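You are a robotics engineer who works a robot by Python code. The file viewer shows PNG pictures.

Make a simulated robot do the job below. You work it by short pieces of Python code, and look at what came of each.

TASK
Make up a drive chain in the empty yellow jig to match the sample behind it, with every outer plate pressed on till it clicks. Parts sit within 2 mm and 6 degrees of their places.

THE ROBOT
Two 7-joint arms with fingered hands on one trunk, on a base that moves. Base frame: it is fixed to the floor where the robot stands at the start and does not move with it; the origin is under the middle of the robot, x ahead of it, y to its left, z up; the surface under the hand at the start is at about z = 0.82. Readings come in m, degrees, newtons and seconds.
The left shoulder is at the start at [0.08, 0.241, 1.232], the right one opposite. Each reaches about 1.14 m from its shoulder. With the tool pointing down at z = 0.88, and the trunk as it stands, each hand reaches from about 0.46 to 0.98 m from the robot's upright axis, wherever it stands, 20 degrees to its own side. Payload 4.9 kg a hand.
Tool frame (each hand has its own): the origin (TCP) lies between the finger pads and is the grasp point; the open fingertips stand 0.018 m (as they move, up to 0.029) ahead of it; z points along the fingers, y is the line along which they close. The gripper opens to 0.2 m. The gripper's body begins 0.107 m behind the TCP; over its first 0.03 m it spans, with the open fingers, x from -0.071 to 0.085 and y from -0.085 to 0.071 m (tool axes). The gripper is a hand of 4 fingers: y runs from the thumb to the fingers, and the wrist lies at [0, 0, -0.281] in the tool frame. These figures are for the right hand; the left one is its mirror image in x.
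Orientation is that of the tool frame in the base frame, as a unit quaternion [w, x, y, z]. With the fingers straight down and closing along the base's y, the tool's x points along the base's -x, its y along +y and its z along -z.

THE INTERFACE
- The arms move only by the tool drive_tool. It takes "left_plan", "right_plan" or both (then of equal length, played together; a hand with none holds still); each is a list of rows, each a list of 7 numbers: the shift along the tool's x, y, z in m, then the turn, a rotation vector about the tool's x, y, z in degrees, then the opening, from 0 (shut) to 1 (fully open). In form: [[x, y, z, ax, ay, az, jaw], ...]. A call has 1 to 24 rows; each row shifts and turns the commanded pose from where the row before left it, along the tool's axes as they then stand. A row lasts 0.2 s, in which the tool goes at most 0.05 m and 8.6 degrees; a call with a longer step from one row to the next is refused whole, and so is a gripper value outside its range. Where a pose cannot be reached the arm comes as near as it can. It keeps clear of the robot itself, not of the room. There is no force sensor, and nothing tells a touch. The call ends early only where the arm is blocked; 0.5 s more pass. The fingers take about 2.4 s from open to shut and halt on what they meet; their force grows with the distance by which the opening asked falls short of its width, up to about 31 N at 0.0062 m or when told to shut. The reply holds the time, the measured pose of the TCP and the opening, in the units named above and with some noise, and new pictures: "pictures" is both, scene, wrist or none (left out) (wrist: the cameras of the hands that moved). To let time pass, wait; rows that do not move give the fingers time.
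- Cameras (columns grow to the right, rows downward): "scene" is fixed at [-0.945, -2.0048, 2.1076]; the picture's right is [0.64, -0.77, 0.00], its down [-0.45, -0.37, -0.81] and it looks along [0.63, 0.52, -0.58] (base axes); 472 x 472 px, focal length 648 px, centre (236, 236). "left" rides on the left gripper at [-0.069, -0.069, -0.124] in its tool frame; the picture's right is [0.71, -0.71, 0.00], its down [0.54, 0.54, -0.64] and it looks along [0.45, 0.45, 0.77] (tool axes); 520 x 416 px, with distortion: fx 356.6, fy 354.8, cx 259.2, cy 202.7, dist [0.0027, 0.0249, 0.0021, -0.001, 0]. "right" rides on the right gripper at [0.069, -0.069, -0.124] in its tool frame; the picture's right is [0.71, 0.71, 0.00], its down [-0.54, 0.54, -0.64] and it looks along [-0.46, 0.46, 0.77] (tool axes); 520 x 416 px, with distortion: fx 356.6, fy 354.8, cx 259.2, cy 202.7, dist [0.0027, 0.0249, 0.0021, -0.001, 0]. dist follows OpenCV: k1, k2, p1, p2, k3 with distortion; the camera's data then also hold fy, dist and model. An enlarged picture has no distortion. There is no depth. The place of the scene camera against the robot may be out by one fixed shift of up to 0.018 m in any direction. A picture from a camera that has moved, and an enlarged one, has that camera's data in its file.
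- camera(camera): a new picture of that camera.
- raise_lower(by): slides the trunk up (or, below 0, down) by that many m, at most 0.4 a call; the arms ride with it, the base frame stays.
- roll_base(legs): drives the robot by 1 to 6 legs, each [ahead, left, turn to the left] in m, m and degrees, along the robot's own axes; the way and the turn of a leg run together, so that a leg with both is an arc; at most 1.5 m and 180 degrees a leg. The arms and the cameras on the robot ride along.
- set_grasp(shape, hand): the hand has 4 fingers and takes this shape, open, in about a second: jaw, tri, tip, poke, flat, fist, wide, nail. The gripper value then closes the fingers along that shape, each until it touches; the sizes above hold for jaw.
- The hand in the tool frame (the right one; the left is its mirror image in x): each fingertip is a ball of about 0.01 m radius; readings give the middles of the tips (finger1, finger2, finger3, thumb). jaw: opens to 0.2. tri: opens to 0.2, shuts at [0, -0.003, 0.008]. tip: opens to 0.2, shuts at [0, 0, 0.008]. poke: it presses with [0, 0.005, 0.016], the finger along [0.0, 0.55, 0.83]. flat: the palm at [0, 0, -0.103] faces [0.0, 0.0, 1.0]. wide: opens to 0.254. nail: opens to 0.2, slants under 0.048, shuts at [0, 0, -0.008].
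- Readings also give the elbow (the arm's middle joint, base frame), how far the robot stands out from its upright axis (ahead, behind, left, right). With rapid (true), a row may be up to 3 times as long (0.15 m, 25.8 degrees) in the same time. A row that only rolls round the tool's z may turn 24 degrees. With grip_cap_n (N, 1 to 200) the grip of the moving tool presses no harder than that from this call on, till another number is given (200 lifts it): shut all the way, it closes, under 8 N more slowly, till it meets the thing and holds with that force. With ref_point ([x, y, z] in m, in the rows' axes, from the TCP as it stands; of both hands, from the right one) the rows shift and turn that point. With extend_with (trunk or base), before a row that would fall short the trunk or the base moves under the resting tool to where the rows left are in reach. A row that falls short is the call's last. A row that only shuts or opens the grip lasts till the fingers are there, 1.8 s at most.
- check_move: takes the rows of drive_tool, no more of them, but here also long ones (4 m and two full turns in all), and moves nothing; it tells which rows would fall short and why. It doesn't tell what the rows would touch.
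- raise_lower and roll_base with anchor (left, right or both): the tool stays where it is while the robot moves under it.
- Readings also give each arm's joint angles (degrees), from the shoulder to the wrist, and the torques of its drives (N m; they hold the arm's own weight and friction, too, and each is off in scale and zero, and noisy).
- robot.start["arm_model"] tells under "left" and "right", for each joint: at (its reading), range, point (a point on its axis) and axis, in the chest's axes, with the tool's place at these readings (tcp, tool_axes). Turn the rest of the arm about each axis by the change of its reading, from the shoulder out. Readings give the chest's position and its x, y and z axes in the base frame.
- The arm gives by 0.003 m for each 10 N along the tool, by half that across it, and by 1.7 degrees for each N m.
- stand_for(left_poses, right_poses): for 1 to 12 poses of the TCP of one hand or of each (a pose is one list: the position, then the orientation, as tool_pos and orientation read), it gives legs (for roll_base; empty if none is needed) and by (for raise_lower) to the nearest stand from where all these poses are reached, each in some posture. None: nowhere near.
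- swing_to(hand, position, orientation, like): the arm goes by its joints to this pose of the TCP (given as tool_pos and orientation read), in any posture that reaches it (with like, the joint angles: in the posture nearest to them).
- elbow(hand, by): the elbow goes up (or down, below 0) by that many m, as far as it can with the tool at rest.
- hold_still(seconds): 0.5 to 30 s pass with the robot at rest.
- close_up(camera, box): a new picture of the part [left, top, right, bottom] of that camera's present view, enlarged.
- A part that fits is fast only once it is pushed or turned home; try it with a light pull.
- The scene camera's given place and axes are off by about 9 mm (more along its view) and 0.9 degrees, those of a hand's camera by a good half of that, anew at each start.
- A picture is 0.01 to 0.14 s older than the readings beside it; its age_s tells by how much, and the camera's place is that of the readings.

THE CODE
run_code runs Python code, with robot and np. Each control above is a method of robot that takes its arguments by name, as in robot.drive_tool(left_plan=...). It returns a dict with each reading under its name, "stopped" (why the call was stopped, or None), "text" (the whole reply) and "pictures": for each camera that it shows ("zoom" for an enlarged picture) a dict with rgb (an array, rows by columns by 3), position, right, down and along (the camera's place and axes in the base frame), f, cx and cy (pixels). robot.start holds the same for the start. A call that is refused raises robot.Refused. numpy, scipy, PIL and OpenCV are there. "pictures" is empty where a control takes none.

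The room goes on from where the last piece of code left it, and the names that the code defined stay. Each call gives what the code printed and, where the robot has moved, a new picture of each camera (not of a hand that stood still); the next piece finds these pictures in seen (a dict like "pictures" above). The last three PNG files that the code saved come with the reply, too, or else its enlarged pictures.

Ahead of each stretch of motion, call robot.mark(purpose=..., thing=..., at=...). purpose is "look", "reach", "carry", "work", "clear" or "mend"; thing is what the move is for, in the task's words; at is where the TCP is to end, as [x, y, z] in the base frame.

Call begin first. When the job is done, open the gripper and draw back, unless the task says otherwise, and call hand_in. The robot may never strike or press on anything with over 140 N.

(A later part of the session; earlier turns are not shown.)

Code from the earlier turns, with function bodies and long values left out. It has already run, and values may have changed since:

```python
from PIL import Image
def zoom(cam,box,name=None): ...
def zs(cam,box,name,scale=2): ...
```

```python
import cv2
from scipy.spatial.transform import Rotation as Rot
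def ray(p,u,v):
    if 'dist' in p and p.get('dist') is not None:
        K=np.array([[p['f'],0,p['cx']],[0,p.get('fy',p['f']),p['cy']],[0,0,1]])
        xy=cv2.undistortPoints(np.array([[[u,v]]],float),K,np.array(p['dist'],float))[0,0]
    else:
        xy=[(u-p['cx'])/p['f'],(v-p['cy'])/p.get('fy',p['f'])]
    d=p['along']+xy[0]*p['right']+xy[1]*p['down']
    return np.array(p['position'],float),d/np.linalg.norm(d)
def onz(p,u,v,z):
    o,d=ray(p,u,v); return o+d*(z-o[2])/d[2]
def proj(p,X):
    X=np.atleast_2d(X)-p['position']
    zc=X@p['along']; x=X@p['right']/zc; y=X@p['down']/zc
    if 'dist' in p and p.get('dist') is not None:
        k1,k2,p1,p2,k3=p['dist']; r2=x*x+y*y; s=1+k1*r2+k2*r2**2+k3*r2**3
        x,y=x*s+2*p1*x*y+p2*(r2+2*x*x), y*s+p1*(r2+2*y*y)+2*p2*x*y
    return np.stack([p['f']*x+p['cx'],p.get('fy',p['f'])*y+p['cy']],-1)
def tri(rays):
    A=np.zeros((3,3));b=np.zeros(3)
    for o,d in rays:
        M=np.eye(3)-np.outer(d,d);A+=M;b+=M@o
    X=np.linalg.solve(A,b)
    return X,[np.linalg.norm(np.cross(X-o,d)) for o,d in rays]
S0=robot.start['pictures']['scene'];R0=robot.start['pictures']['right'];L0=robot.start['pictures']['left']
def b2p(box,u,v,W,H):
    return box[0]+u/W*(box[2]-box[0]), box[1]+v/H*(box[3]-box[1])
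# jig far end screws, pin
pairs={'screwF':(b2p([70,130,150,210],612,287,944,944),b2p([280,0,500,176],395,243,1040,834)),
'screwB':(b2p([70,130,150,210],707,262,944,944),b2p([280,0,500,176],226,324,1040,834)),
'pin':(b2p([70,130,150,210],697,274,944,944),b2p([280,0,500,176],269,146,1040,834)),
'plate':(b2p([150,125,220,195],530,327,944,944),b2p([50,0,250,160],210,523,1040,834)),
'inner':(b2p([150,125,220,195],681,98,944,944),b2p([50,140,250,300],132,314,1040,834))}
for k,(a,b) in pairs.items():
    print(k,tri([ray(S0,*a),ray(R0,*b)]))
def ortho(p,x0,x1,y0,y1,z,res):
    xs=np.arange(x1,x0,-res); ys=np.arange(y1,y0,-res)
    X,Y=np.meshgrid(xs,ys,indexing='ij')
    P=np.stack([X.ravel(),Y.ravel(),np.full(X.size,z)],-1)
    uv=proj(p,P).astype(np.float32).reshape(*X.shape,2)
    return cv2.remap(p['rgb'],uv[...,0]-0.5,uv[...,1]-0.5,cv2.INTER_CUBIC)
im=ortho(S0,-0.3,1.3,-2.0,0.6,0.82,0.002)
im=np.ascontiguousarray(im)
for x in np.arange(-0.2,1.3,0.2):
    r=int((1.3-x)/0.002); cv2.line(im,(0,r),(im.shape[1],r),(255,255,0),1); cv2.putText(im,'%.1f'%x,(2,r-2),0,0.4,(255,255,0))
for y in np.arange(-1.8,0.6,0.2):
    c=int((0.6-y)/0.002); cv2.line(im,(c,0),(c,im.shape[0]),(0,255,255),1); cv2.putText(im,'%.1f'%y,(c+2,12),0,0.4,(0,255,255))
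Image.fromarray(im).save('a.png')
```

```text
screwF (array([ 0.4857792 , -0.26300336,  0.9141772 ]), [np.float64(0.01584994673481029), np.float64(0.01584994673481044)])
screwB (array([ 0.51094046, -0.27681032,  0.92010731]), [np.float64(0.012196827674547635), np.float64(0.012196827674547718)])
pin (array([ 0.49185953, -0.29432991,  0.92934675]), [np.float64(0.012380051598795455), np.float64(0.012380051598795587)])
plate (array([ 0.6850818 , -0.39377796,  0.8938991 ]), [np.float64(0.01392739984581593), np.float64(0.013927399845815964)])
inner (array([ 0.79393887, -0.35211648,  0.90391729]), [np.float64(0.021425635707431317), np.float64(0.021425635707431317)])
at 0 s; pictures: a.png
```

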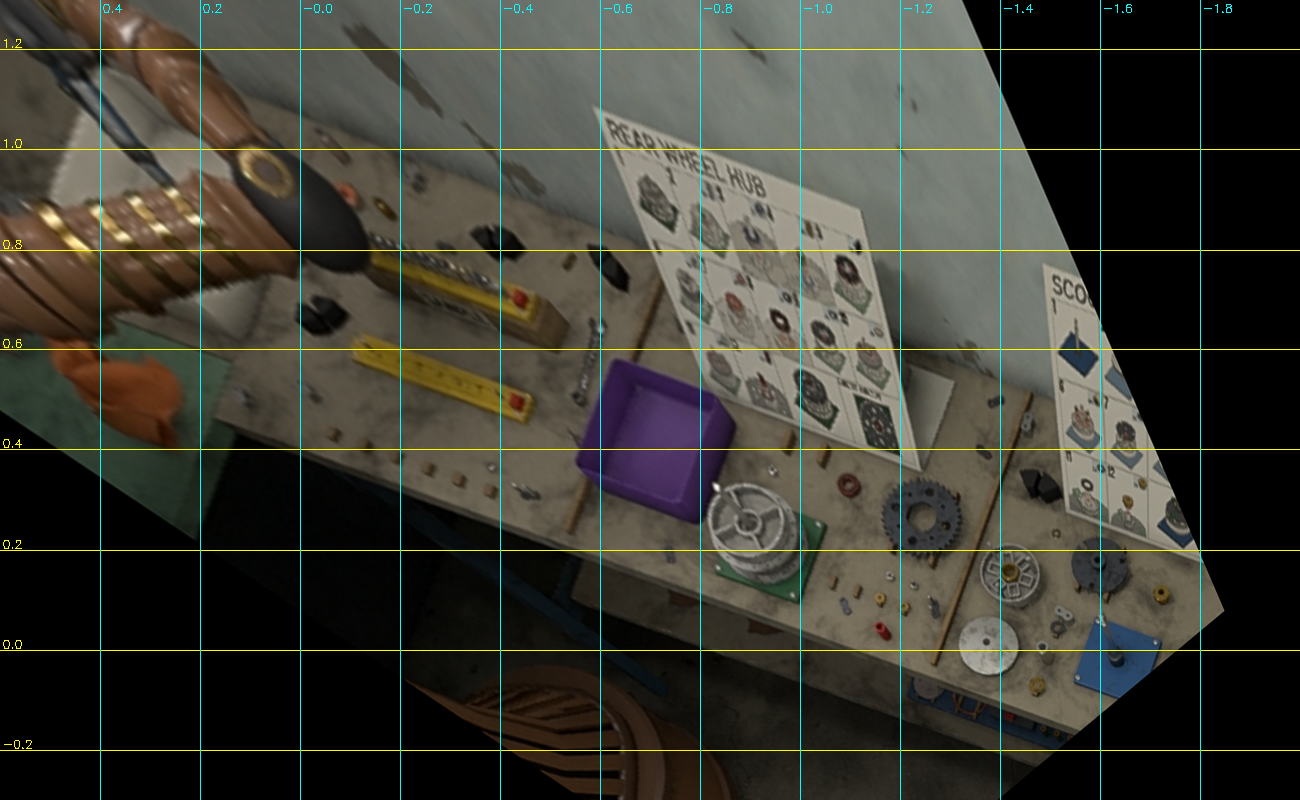

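```python
st=robot.start
def qR(q): return Rot.from_quat([q[1],q[2],q[3],q[0]]).as_matrix()
print(proj(S0,st['right_elbow']),proj(S0,st['left_elbow']))
for h in ['left','right']:
    R=qR(st[h+'_orientation']);p=np.array(st[h+'_tool_pos'])
    T=np.array(st[h+'_fingertips'])@R.T+p
    print(h,T,proj(S0,T), proj(st['pictures'][h],T))
z=zs('scene',[0,0,180,180],'a.png')
for k,(a,b) in pairs.items():
    print(k,onz(S0,*a,0.83),onz(R0,*b,0.83))
```

```text
[[153.62107221 141.96804356]] [[65.96856623 79.53636467]]
left [[0.71878398 0.23591602 1.08858003]
 [0.60868402 0.34681598 1.08882203]
 [0.49818342 0.23631658 1.08852203]
 [0.60828318 0.12551682 1.08818023]] [[83.70021929 64.35679281]
 [46.90088805 65.46127098]
 [41.37548519 79.37043786]
 [79.92860337 78.17213182]] [[  8.41162381 -26.49676019]
 [128.31776746 282.54823246]
 [389.77489093 281.81398627]
 [510.32983062 -26.77925681]]
right [[ 0.45028662 -0.30479657  1.03071681]
 [ 0.56040056 -0.19751742  1.03008202]
 [ 0.66818315 -0.3061336   1.02988325]
 [ 0.5604646  -0.41611675  1.03091865]] [[123.40260557 134.2306888 ]
 [125.91865604 116.49524599]
 [165.60990882 115.06446028]
 [166.15432056 132.53156623]] [[517.46663771  -6.91841067]
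 [392.09950898 286.92408621]
 [136.09301333 286.19828566]
 [ 20.07037366 -10.07362723]]
screwF [ 0.58162914 -0.12089775  0.83      ] [ 0.49707802 -0.2413246   0.83      ]
screwB [ 0.61551683 -0.13276569  0.83      ] [ 0.52902336 -0.25182459  0.83      ]
pin [ 0.60719966 -0.13666002  0.83      ] [ 0.50357501 -0.27189059  0.83      ]
plate [ 0.79241642 -0.30452213  0.83      ] [ 0.71206731 -0.39041003  0.83      ]
inner [ 0.93955333 -0.23388494  0.83      ] [ 0.84153897 -0.34049756  0.83      ]
at 0 s; pictures: a.png
```

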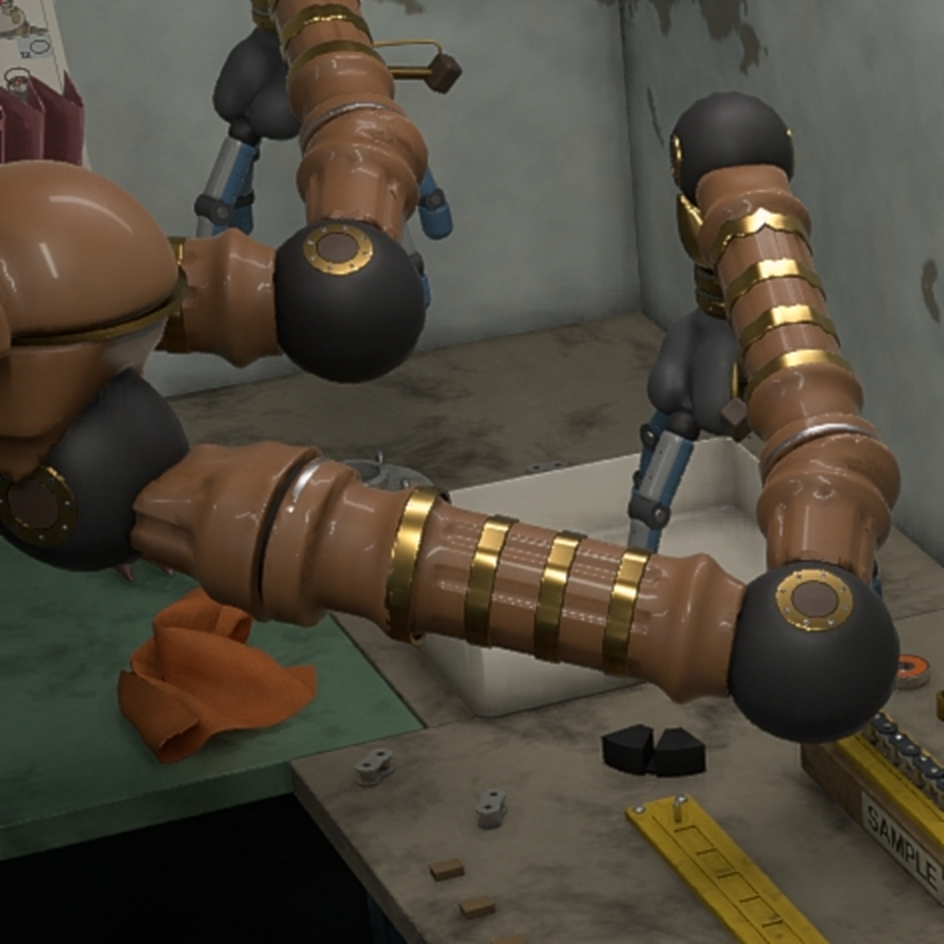

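```python
from scipy.optimize import least_squares
def adj(p,dr,dp):
    q=dict(p); M=Rot.from_rotvec(dr).as_matrix()
    for k in ['right','down','along']: q[k]=M@p[k]
    q['position']=p['position']+dp; return q
k=180/944
known=[(st['right_elbow'],(814*k,653*k)),(st['left_elbow'],(349*k,301*k)),([0.7188,0.2359,1.0886],(438*k,223*k))]
tp=[(pairs['screwF'],0.009),(pairs['screwB'],0.009),(pairs['pin'],0.025),(pairs['plate'],0.002),(pairs['inner'],0.016)]
def res(x):
    S=adj(S0,x[:3],x[3:6]); r=[]
    for X,uv in known: r+=list((proj(S,X)[0]-uv)/0.5)
    for (a,b),h in tp:
        r+=list((proj(S,onz(R0,*b,x[6]+h))[0]-a)/1.5)
    r+=list(x[3:6]/0.012)+list(x[:3]/0.02)
    return r
s=least_squares(res,np.r_[np.zeros(6),0.82]);print(s.x,np.round(s.fun,1))
SC=s.x[:6].copy()
S1=adj(S0,SC[:3],SC[3:6])
def show_ortho(p,x0,x1,y0,y1,z,res,name,step=0.2):
    im=np.ascontiguousarray(ortho(p,x0,x1,y0,y1,z,res))
    for x in np.arange(np.ceil(x0/step)*step,x1,step):
        r=int((x1-x)/res); cv2.line(im,(0,r),(im.shape[1],r),(255,255,0),1); cv2.putText(im,'%.2f'%x,(2,r-2),0,0.4,(255,255,0))
    for y in np.arange(np.ceil(y0/step)*step,y1,step):
        c=int((y1-y)/res); cv2.line(im,(c,0),(c,im.shape[0]),(0,255,255),1); cv2.putText(im,'%.2f'%y,(c+2,12),0,0.4,(0,255,255))
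    Image.fromarray(im).save(name)
show_ortho(S1,-0.4,1.3,-2.0,0.7,0.82,0.002,'a.png')
show_ortho(R0,0.3,1.3,-0.7,0.5,0.82,0.0012,'b.png')
show_ortho(L0,-0.1,1.1,-0.2,1.0,0.82,0.0012,'c.png')
```

```text
[-4.73452790e-02 -1.15088853e-02  5.77036948e-03 -2.11803477e-02
  2.63995571e-02 -2.77072864e-04  8.15312933e-01] [-1.9 -0.1 -0.1 -0.   0.2  0.3  1.1 -0.2  1.1 -0.1  1.2 -0.   1.  -0.1
  0.8 -0.2 -1.8  2.2 -0.  -2.4 -0.6  0.3]
at 0 s; pictures: a.png, b.png, c.png
```

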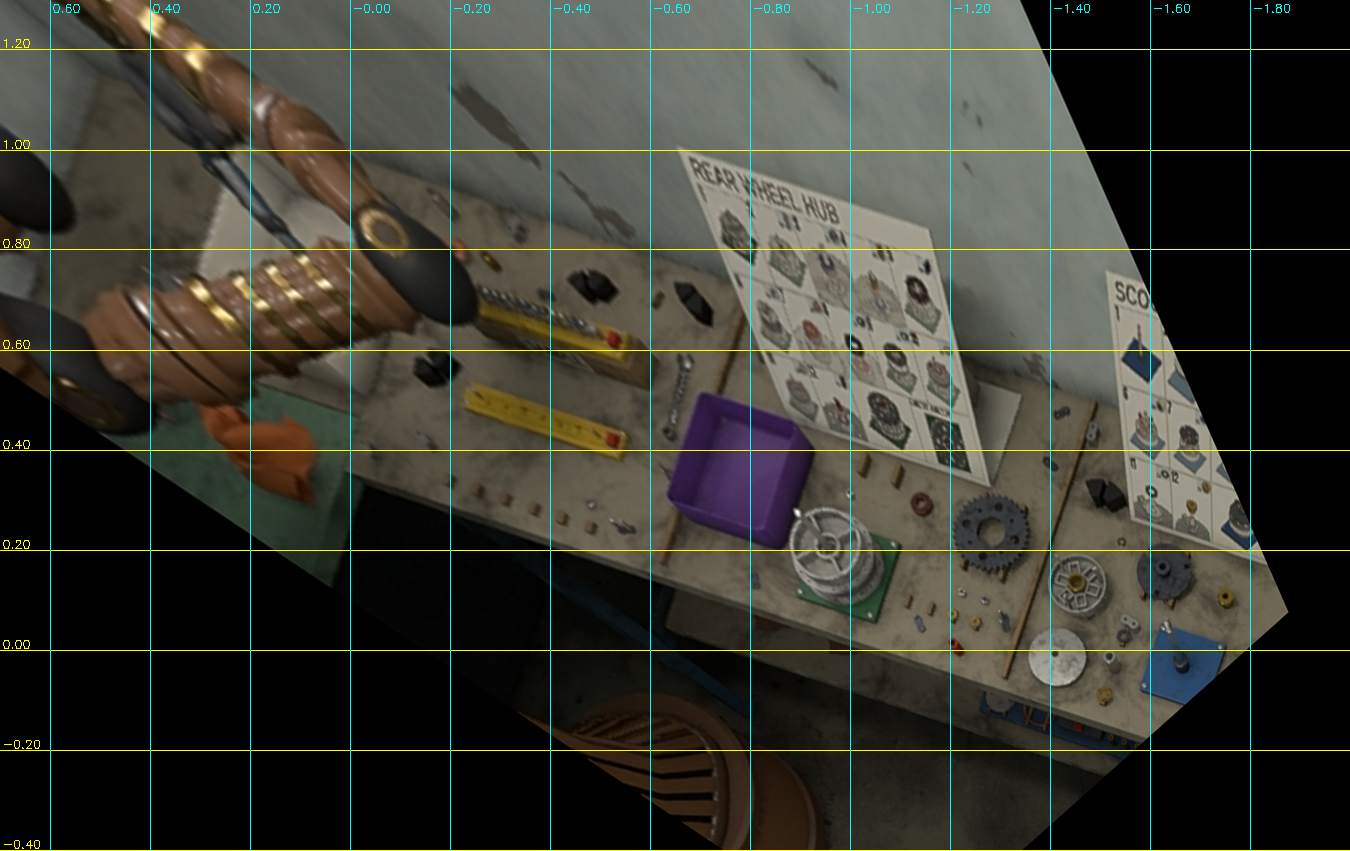

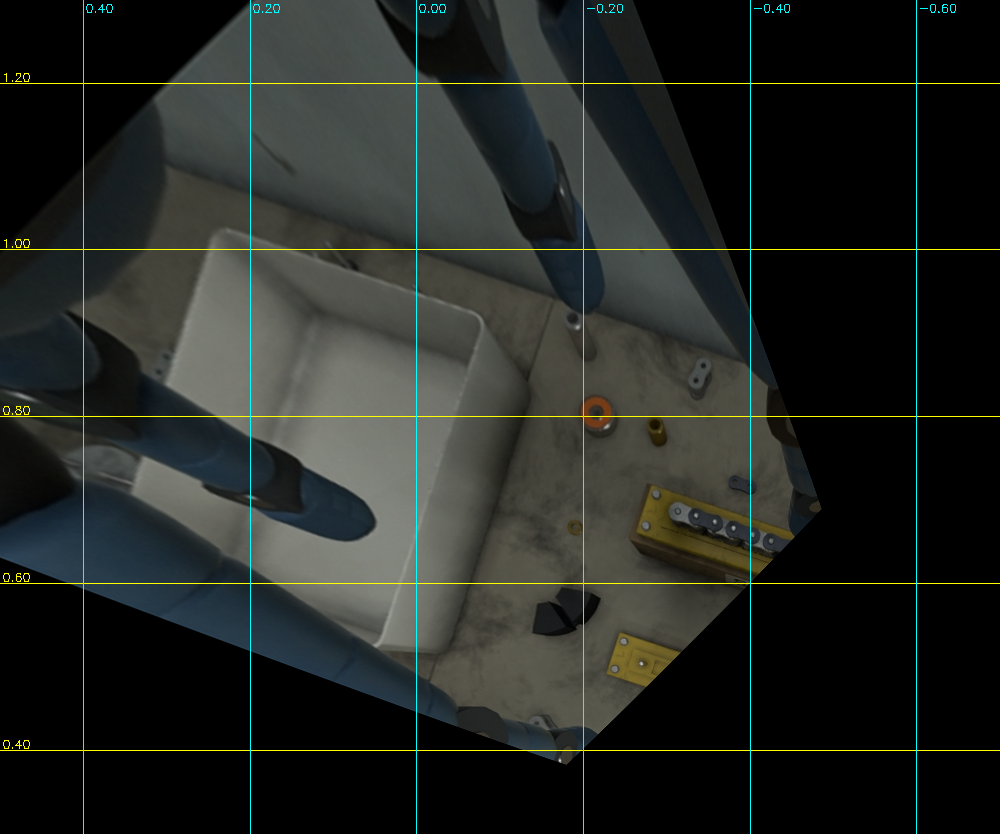

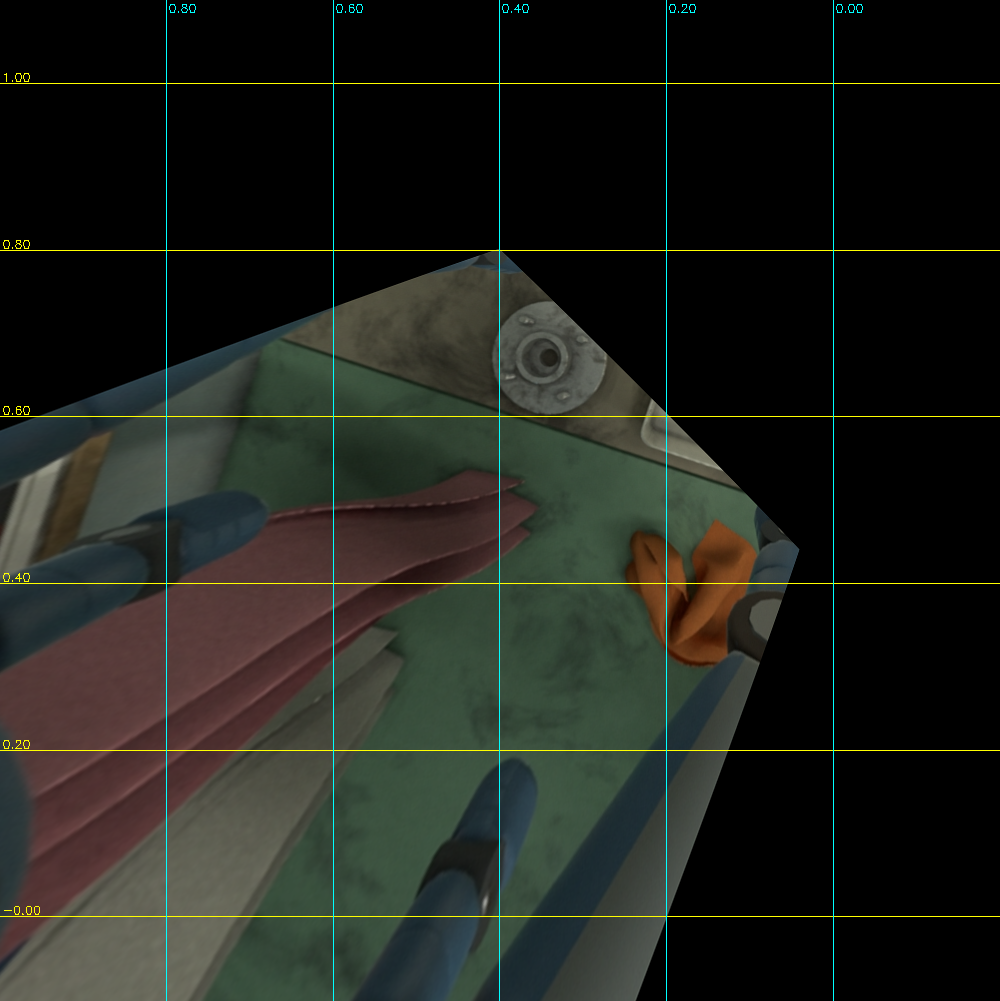

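```python
for i in range(4):
    r=robot.camera(camera='right'); p=r['pictures']['right']
    print(p['position'],p['right'],p['along'],p['age_s'])
print(r.keys()); print(r['text'])
z=zs('scene',[0,90,200,400],'a.png')
z=zs('right',[200,300,300,380],'b.png')
z=zs('scene',[225,180,285,240],'c.png')
print({a:(b if a!='rgb' else b.shape) for a,b in z.items()})
```

```text
[ 0.4923 -0.3785  1.1613] [-0.7076  0.7066  0.0008] [ 0.4537  0.4553 -0.766 ] 0.02
[ 0.4923 -0.3785  1.1613] [-0.7076  0.7066  0.0008] [ 0.4537  0.4553 -0.766 ] 0.02
[ 0.4923 -0.3785  1.1613] [-0.7076  0.7066  0.0008] [ 0.4537  0.4553 -0.766 ] 0.02
[ 0.4923 -0.3785  1.1613] [-0.7076  0.7066  0.0008] [ 0.4537  0.4553 -0.766 ] 0.02
dict_keys(['stopped', 'text', 'taken', 'pictures'])
taken
{'position': array([-0.945 , -2.0048,  2.1076]), 'right': array([ 0.6397, -0.7686,  0.    ]), 'down': array([-0.4455, -0.3707, -0.8149]), 'along': array([ 0.6264,  0.5213, -0.5796]), 'f': 5100.8, 'cx': 86.5, 'cy': 440.5, 'age_s': 0.058, 'rgb': (472, 472, 3)}
at 0 s; pictures: a.png, b.png, c.png
```

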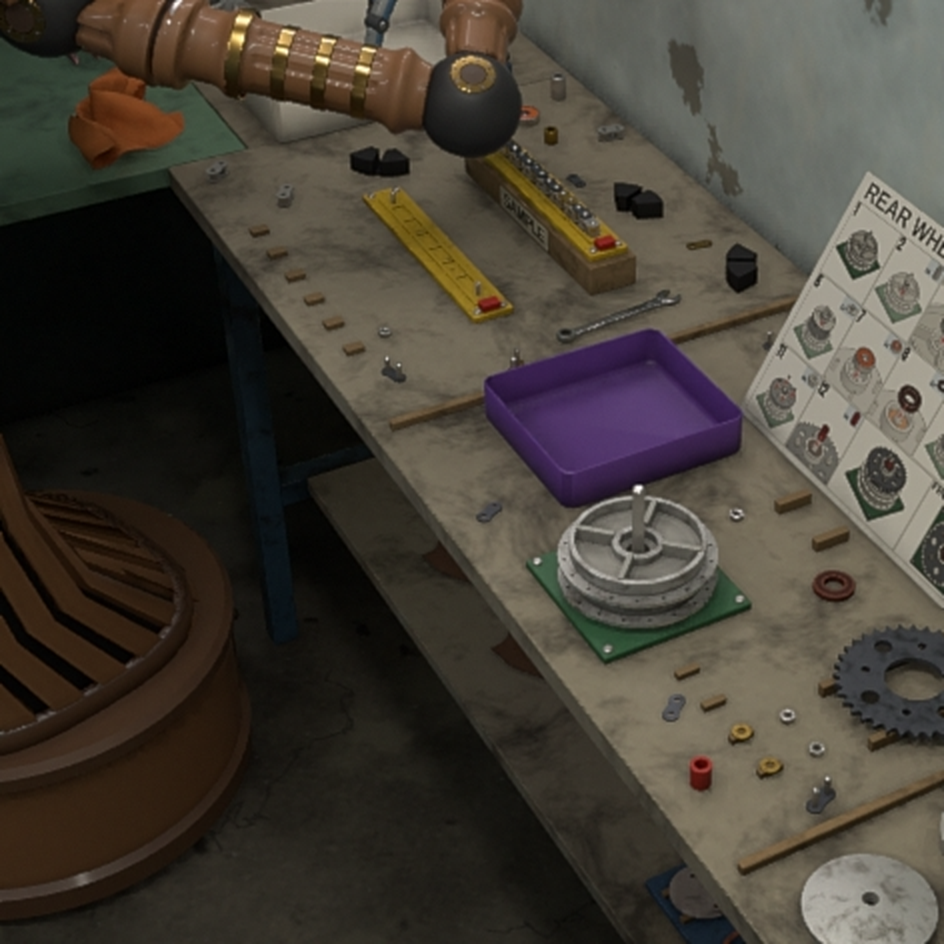

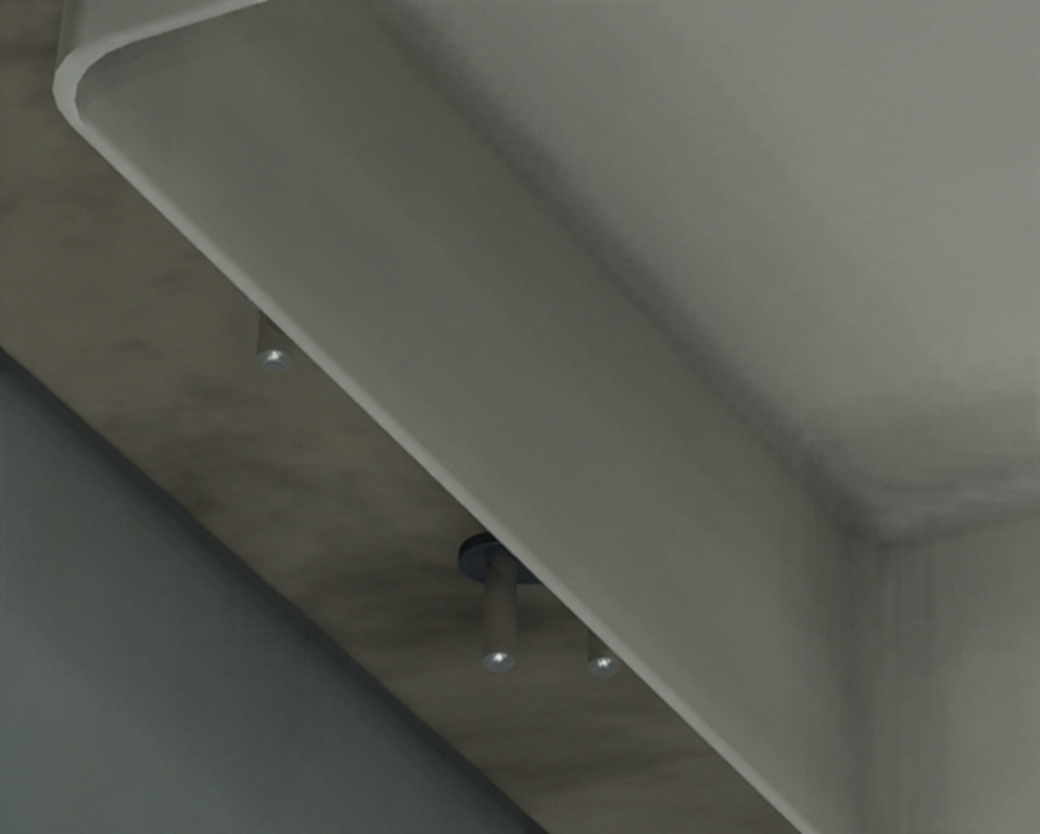

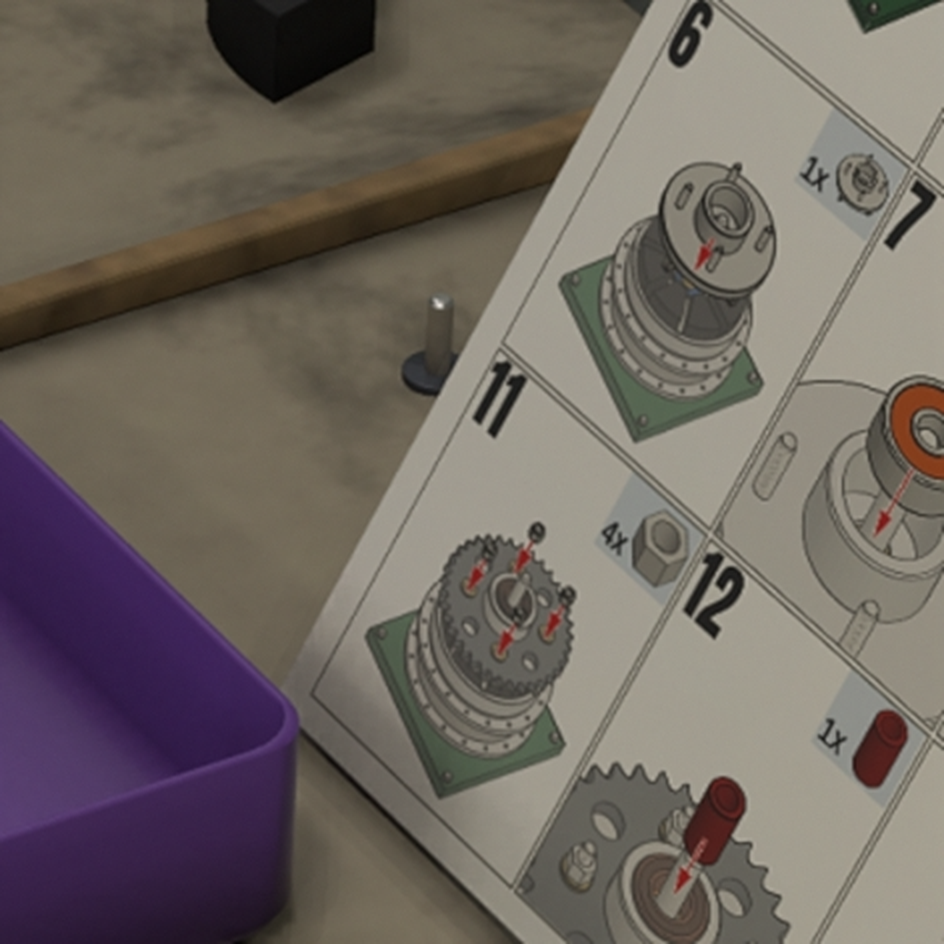

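```python
ZT=0.818
a=onz(S1,*b2p([40,70,160,190],122,592,944,944),ZT); b=onz(S1,*b2p([240,330,400,472],362,944,1,1) if False else (265,395),ZT)
# jig direction
j1=onz(S1,*b2p([70,130,150,210],697,312,944,944),ZT+0.009); j2=onz(S1,*b2p([105,160,185,240],614,314,944,944),ZT+0.009)
print(j1,j2,np.linalg.norm(j1-j2),np.linalg.norm(j1-j2)/13,np.degrees(np.arctan2(*(j1-j2)[:2])))
ang=np.arctan2(*(j1-j2)[:2])
US=np.array([np.sin(ang),np.cos(ang),0]); UN=np.array([np.cos(ang),-np.sin(ang),0])
def sn(p): return np.array([p@US,p@UN,p[2]])
def xyz(s,n,z): return s*US+n*UN+np.array([0,0,z])
def link(p,box,W,H,a,b,z):
    A=onz(p,*b2p(box,*a,W,H),z);B=onz(p,*b2p(box,*b,W,H),z)
    d=A-B
    return (A+B)/2,np.degrees(np.arctan2(d[1],d[0]))%180,np.linalg.norm(d)
parts={
'P1':link(S1,[105,160,185,240],944,944,(261,558),(305,584),ZT+0.018),
'P2':link(S1,[105,160,185,240],944,944,(764,531),(750,566),ZT+0.018),
'P4':link(S1,[200,230,340,370],944,944,(484,779),(457,806),ZT+0.018),
'P6':link(R0,[200,300,300,380],1040,834,(498,660),(603,664),ZT+0.018),
'I1':link(S1,[40,70,160,190],944,944,(257,581),(235,598),ZT+0.013),
'I2':link(S1,[70,130,150,210],944,944,(285,253),(271,282),ZT+0.013),
'I3':link(R0,[50,140,250,300],1040,834,(97,324),(166,305),ZT+0.013),
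'I4':link(S1,[300,240,440,380],944,944,(665,465),(635,483),ZT+0.013),
'I6':link(R0,[200,200,470,416],1040,834,(618,668),(656,662),ZT+0.013),
'O1':link(R0,[50,0,250,160],1040,834,(175,482),(246,566),ZT+0.002),
'O2':link(S1,[160,90,280,210],944,944,(529,634),(567,628),ZT+0.002),
'O4':link(S1,[200,230,340,370],944,944,(151,605),(136,637),ZT+0.002),
'O5':link(S1,[300,240,440,380],944,944,(398,446),(414,477),ZT+0.002),
'O6':link(S1,[300,240,440,380],944,944,(548,366),(592,373),ZT+0.002),
'O3':link(S1,[80,200,240,360],944,944,(487,335),(465,351),ZT+0.002),
}
for k,(c,a,l) in parts.items(): print(k,np.round(c,3),np.round(sn(c),3),round(a,1),'rel bench',round((a+np.degrees(ang))%180,1),round(l,4))
for nm,p,box,W,H,uv,z in [('P3',S1,[225,180,285,240],944,944,(441,299),ZT+.018),('P5',R0,[200,300,300,380],1040,834,(274,359),ZT+.018),
  ('wall1',R0,[200,300,300,380],1040,834,(0,345),ZT),('wall2',R0,[200,300,300,380],1040,834,(522,834),ZT),
  ('wall3',S1,[160,90,280,210],944,944,(826,706),ZT),('wall4',S1,[300,240,440,380],944,944,(810,480),ZT),
  ('posterBL',S1,[225,180,285,240],944,944,(275,705),ZT),('posterBR',S1,[200,230,340,370],944,944,(797,457),ZT),
  ('posterfoot',S1,[300,240,440,380],944,944,(455,256),ZT),('poster2BL',S1,[300,240,440,380],944,944,(607,793),ZT),
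  ('corner',S1,[40,70,160,190],944,944,(122,592),ZT),('green',S1,[0,0,472,472],472,472,(0,163),ZT),
  ('j1',S1,[70,130,150,210],944,944,(697,312),ZT+.009),('j2',S1,[105,160,185,240],944,944,(614,314),ZT+.009)]:
    c=onz(p,*b2p(box,*uv,W,H),z);print(nm,np.round(c,3),np.round(sn(c),3))
```

```text
[ 0.49642022 -0.27192815  0.827     ] [ 0.41860043 -0.50700244  0.827     ] 0.24762035438590327 0.019047719568146406 18.316782603123904
P1 [ 0.245 -0.548  0.836] [-0.444  0.405  0.836] 89.2 rel bench 107.5 0.0191
P2 [ 0.348 -0.639  0.836] [-0.498  0.531  0.836] 32.2 rel bench 50.5 0.0187
P4 [ 0.057 -1.307  0.836] [-1.223  0.465  0.836] 3.1 rel bench 21.4 0.0189
P6 [0.978 0.091 0.836] [0.394 0.9   0.836] 130.3 rel bench 148.6 0.0193
I1 [ 0.394 -0.047  0.831] [0.079 0.389 0.831] 18.3 rel bench 36.6 0.0197
I2 [ 0.415 -0.157  0.831] [-0.019  0.444  0.831] 36.6 rel bench 55.0 0.0196
I3 [ 0.841 -0.341  0.831] [-0.059  0.905  0.831] 152.8 rel bench 171.2 0.0185
I4 [ 0.427 -1.487  0.831] [-1.277  0.873  0.831] 168.0 rel bench 6.3 0.0195
I6 [0.852 0.283 0.831] [0.536 0.72  0.831] 155.6 rel bench 173.9 0.0197
O1 [ 0.719 -0.39   0.82 ] [-0.145  0.805  0.82 ] 71.1 rel bench 89.5 0.019
O2 [ 0.702 -0.614  0.82 ] [-0.363  0.859  0.82 ] 150.9 rel bench 169.3 0.0199
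O4 [ 0.054 -1.138  0.82 ] [-1.063  0.409  0.82 ] 23.1 rel bench 41.4 0.0202
O5 [ 0.373 -1.399  0.82 ] [-1.211  0.794  0.82 ] 51.7 rel bench 70.0 0.0198
O6 [ 0.476 -1.422  0.82 ] [-1.201  0.899  0.82 ] 119.1 rel bench 137.4 0.0195
O3 [ 0.14  -0.808  0.82 ] [-0.723  0.387  0.82 ] 4.0 rel bench 22.3 0.0177
P3 [ 0.588 -0.821  0.836] [-0.594  0.816  0.836]
P5 [ 0.935 -0.015  0.836] [0.28  0.892 0.836]
wall1 [ 0.99  -0.031  0.818] [0.281 0.949 0.818]
wall2 [1.062 0.165 0.818] [0.49  0.956 0.818]
wall3 [ 0.745 -0.754  0.818] [-0.482  0.944  0.818]
wall4 [ 0.486 -1.536  0.818] [-1.305  0.944  0.818]
posterBL [ 0.46  -0.879  0.818] [-0.69   0.713  0.818]
posterBR [ 0.329 -1.281  0.818] [-1.112  0.715  0.818]
posterfoot [ 0.511 -1.342  0.818] [-1.114  0.907  0.818]
poster2BL [ 0.263 -1.561  0.818] [-1.399  0.74   0.818]
corner [0.363 0.014 0.818] [0.128 0.34  0.818]
green [0.132 0.05  0.818] [0.089 0.11  0.818]
j1 [ 0.496 -0.272  0.827] [-0.102  0.557  0.827]
j2 [ 0.419 -0.507  0.827] [-0.35   0.557  0.827]
at 0 s; pictures: none, as the robot has not moved
```

```python
STATE=dict(robot.start)
LOG=[]
def upd(r):
    for k,v in r.items():
        if k not in('pictures','text'): STATE[k]=v
    if r.get('stopped'): print('STOPPED:',r['stopped'])
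    LOG.append({k:v for k,v in r.items() if k!='pictures'})
    return r
def pose(h): return np.array(STATE[h+'_tool_pos'],float),qR(STATE[h+'_orientation'])
def base_leg(x,y,hd):
    bx,by,bh=STATE['robot x, y, heading']
    d=Rot.from_euler('z',-bh,degrees=True).apply([x-bx,y-by,0])[:2]
    t=np.radians(hd-bh)
    if abs(t)>1e-4:
        V=np.array([[np.sin(t)/t,-(1-np.cos(t))/t],[(1-np.cos(t))/t,np.sin(t)/t]]); d=np.linalg.solve(V,d)
    return [float(d[0]),float(d[1]),float(hd-bh)]
HD=-np.degrees(ang)
tgt=xyz(-0.22,-0.03,0); print(tgt,base_leg(tgt[0],tgt[1],HD))
robot.mark(purpose='reach',thing='first pin link',at=[0.245,-0.548,0.83])
r=upd(robot.roll_base(legs=[base_leg(tgt[0],tgt[1],HD)])); print(r['text'])
r=upd(robot.set_grasp(shape='nail',hand='right')); print(r['text'])
```

```text
[-0.09761952 -0.19942525  0.        ] [-0.0625037551584741, -0.21411241685145999, -18.516782603123904]
time: 2.3
left_tool_pos: [0.5571, -0.169, 1.0966]
left_orientation: [-0.001, 0.16, 0.987, 0.002]
left_finger_gap: 0.1999
left_shape: jaw
left_fingertips: [[-0.11, 0.0, 0.0079], [0.0001, 0.1109, 0.0081], [0.1106, 0.0004, 0.0084], [0.0005, -0.1104, 0.0083]]
left_joint angles: [-49.5, 83.7, 65.1, 113.1, -93.9, -115.3, 26.9]
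left_joint torques: [0.29, 27.11, -12.64, 1.24, 0.17, 0.19, -0.09]
left_elbow: [0.2629, -0.398, 1.2008]
right_tool_pos: [0.3396, -0.6692, 1.0383]
right_orientation: [-0.001, 0.16, 0.987, 0.002]
right_finger_gap: 0.1997
right_shape: jaw
right_fingertips: [[0.1095, 0.001, 0.0079], [-0.0004, 0.1085, 0.0081], [-0.1084, 0.0001, 0.0083], [-0.0009, -0.1101, 0.0077]]
right_joint angles: [60.6, 76.9, -68.1, 122.4, 90.0, -115.3, -30.7]
right_joint torques: [-1.33, 32.76, 12.06, 2.56, 0.27, -0.03, -0.01]
right_elbow: [0.0252, -0.8772, 1.1453]
trunk travel left (down, up): [-0.25, 0.59]
robot x, y, heading: [-0.0955, -0.201, -18.5]
stands out: [0.729, 0.3, 0.356, 0.698]
chest position: [-0.0903, -0.2059, 1.2313]
chest axes: [[0.9489, -0.3155, -0.004], [0.3155, 0.9489, 0.003], [0.0028, -0.0041, 1.0]]
time: 3.2
left_tool_pos: [0.5577, -0.1684, 1.0956]
left_orientation: [-0.001, 0.159, 0.987, 0.001]
left_finger_gap: 0.1999
left_shape: jaw
left_fingertips: [[-0.11, 0.0, 0.0079], [0.0001, 0.1109, 0.0081], [0.1106, 0.0004, 0.0084], [0.0005, -0.1104, 0.0083]]
left_joint angles: [-49.5, 83.7, 65.1, 113.2, -93.9, -115.3, 26.9]
left_joint torques: [-0.63, 27.78, -12.99, 1.33, 0.07, 0.03, -0.07]
left_elbow: [0.2629, -0.398, 1.2008]
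right_tool_pos: [0.3411, -0.6687, 1.0386]
right_orientation: [-0.001, 0.16, 0.987, 0.001]
right_finger_gap: 0.1997
right_shape: nail
right_fingertips: [[0.1408, -0.0003, -0.0087], [-0.0004, 0.1085, 0.0081], [-0.1402, 0.0003, -0.0086], [-0.0009, -0.1101, 0.0077]]
right_joint angles: [60.5, 76.9, -68.1, 122.4, 90.0, -115.3, -30.7]
right_joint torques: [-0.16, 31.43, 12.18, 3.0, 0.34, -0.19, -0.12]
right_elbow: [0.0287, -0.878, 1.1446]
trunk travel left (down, up): [-0.25, 0.59]
robot x, y, heading: [-0.0953, -0.2009, -18.4]
stands out: [0.729, 0.3, 0.357, 0.697]
chest position: [-0.0905, -0.2059, 1.2322]
chest axes: [[0.9492, -0.3147, -0.0044], [0.3147, 0.9492, 0.0021], [0.0036, -0.0034, 1.0]]
at 3 s; pictures: scene, right, left
```

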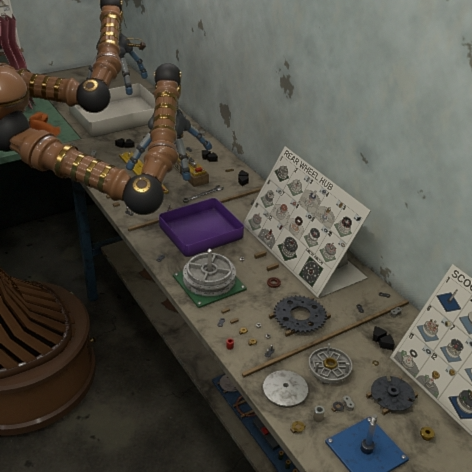

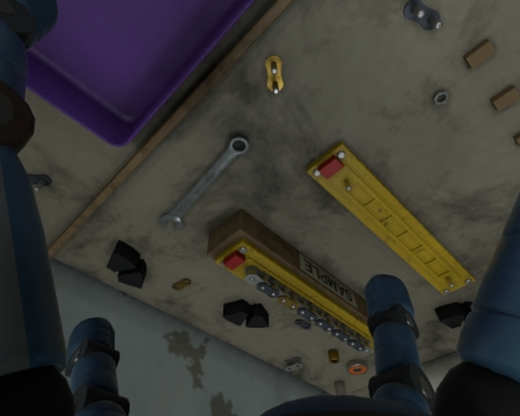

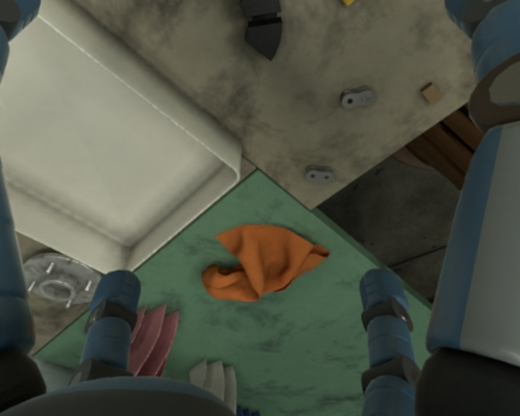

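```python
V={}  # stored views
def grab(cam,box,key=None,name=None,scale=2):
    p=zoom(cam,box); p['box']=box; p['cam']=cam; p['state']=dict(STATE)
    if key: V[key]=p
    if name:
        im=Image.fromarray(p['rgb']); im.resize((im.width*scale,im.height*scale),Image.LANCZOS).save(name)
    return p
V['R1']=seen['right'];V['L1']=seen['left'];V['S1']=seen['scene']
grab('right',[290,130,490,290],'R1jig','a.png')
grab('right',[205,230,385,374],'R1sample','b.png')
grab('scene',[60,20,230,190],'S1hand','c.png')
print({a:(b if a not in('rgb','state') else 0) for a,b in V['R1jig'].items()})
```

```text
{'position': array([ 0.2546, -0.7142,  1.1621]), 'right': array([-0.4489,  0.8936,  0.0031]), 'down': array([0.6862, 0.3425, 0.6416]), 'along': array([ 0.5724,  0.2901, -0.767 ]), 'f': 925.5, 'cx': -78.4, 'cy': 189.9, 'age_s': 0.02, 'rgb': 0, 'box': [290, 130, 490, 290], 'cam': 'right', 'state': 0}
at 3 s; pictures: a.png, b.png, c.png
```

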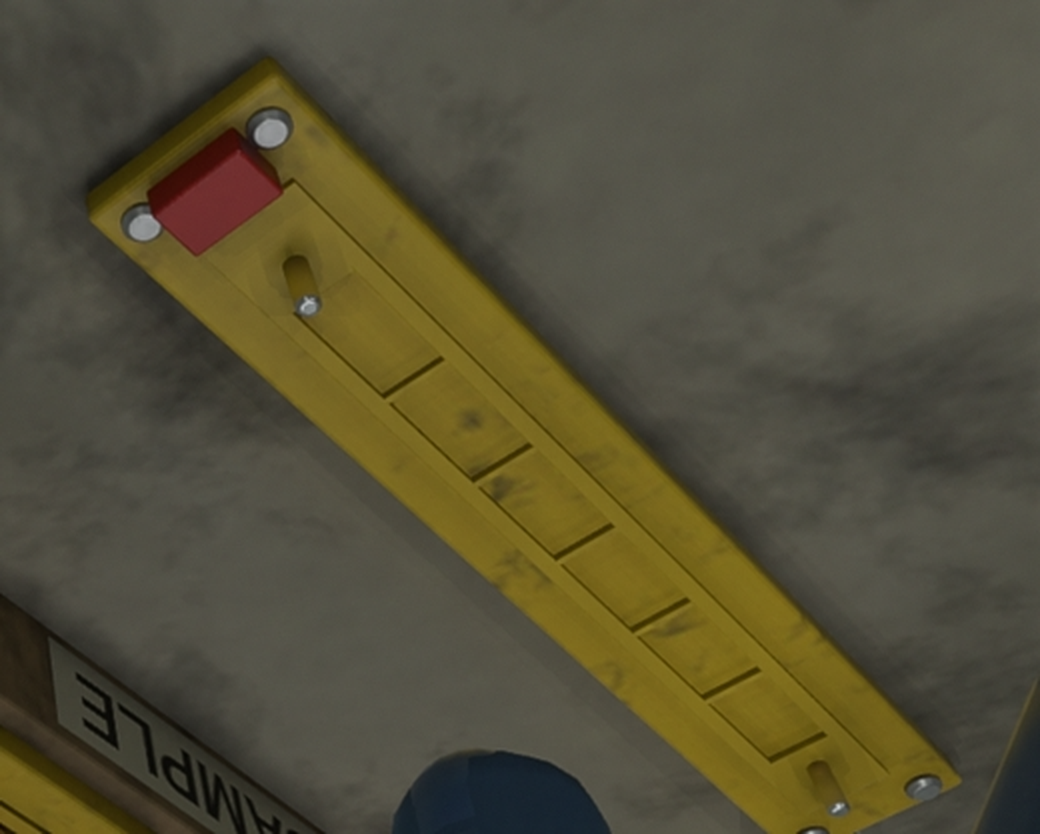

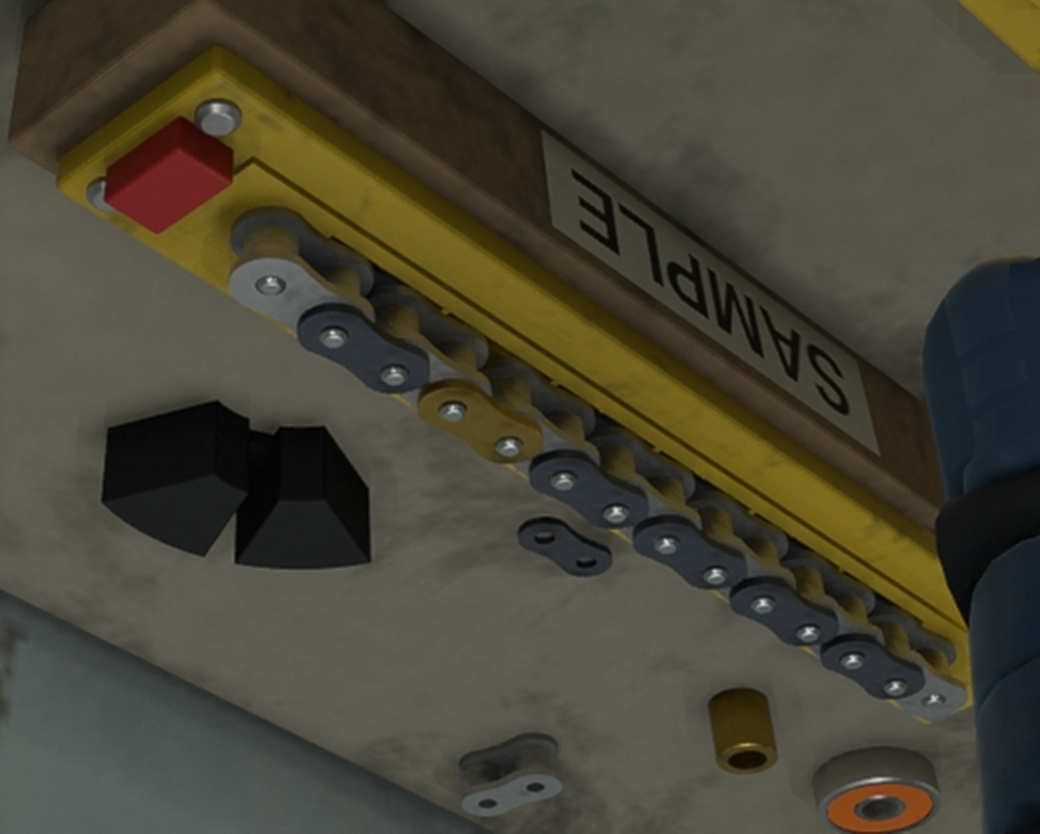

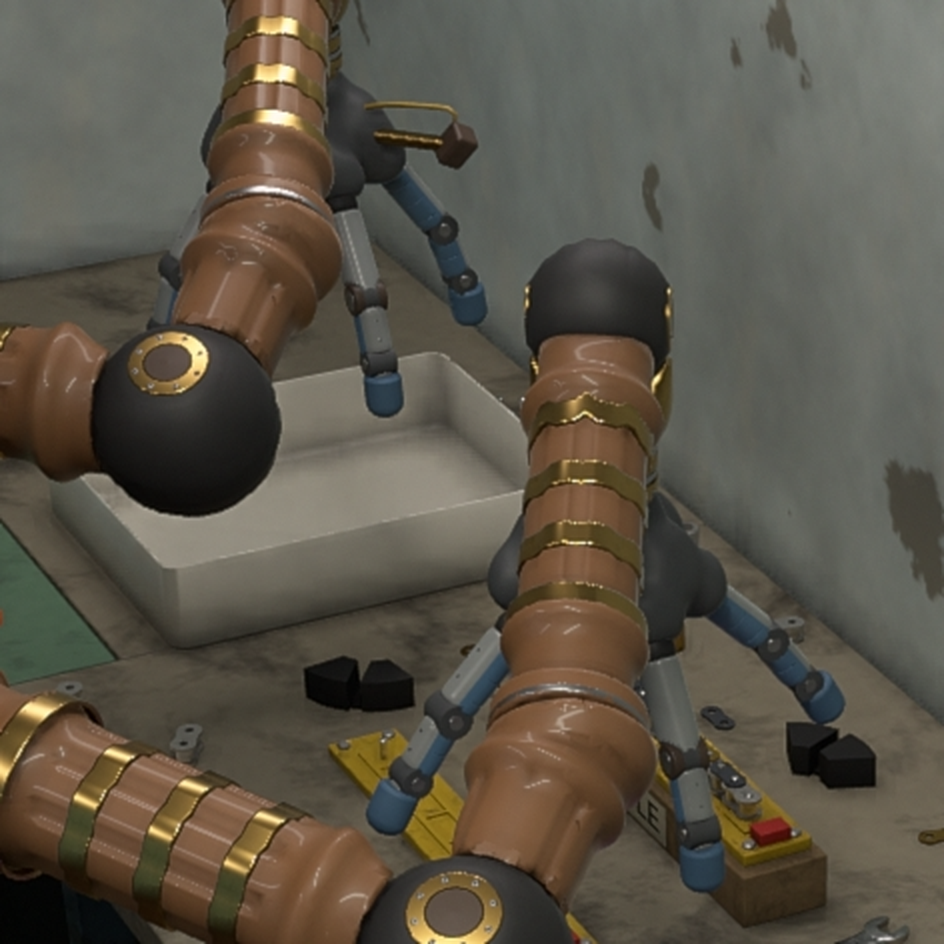

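```python
grab('right',[235,42,315,106],'R1P2','a.png')
grab('right',[385,0,465,64],'R1P1','b.png')
grab('right',[0,150,200,310],'R1P3','c.png')
```

```text
at 3 s; pictures: a.png, b.png, c.png
```

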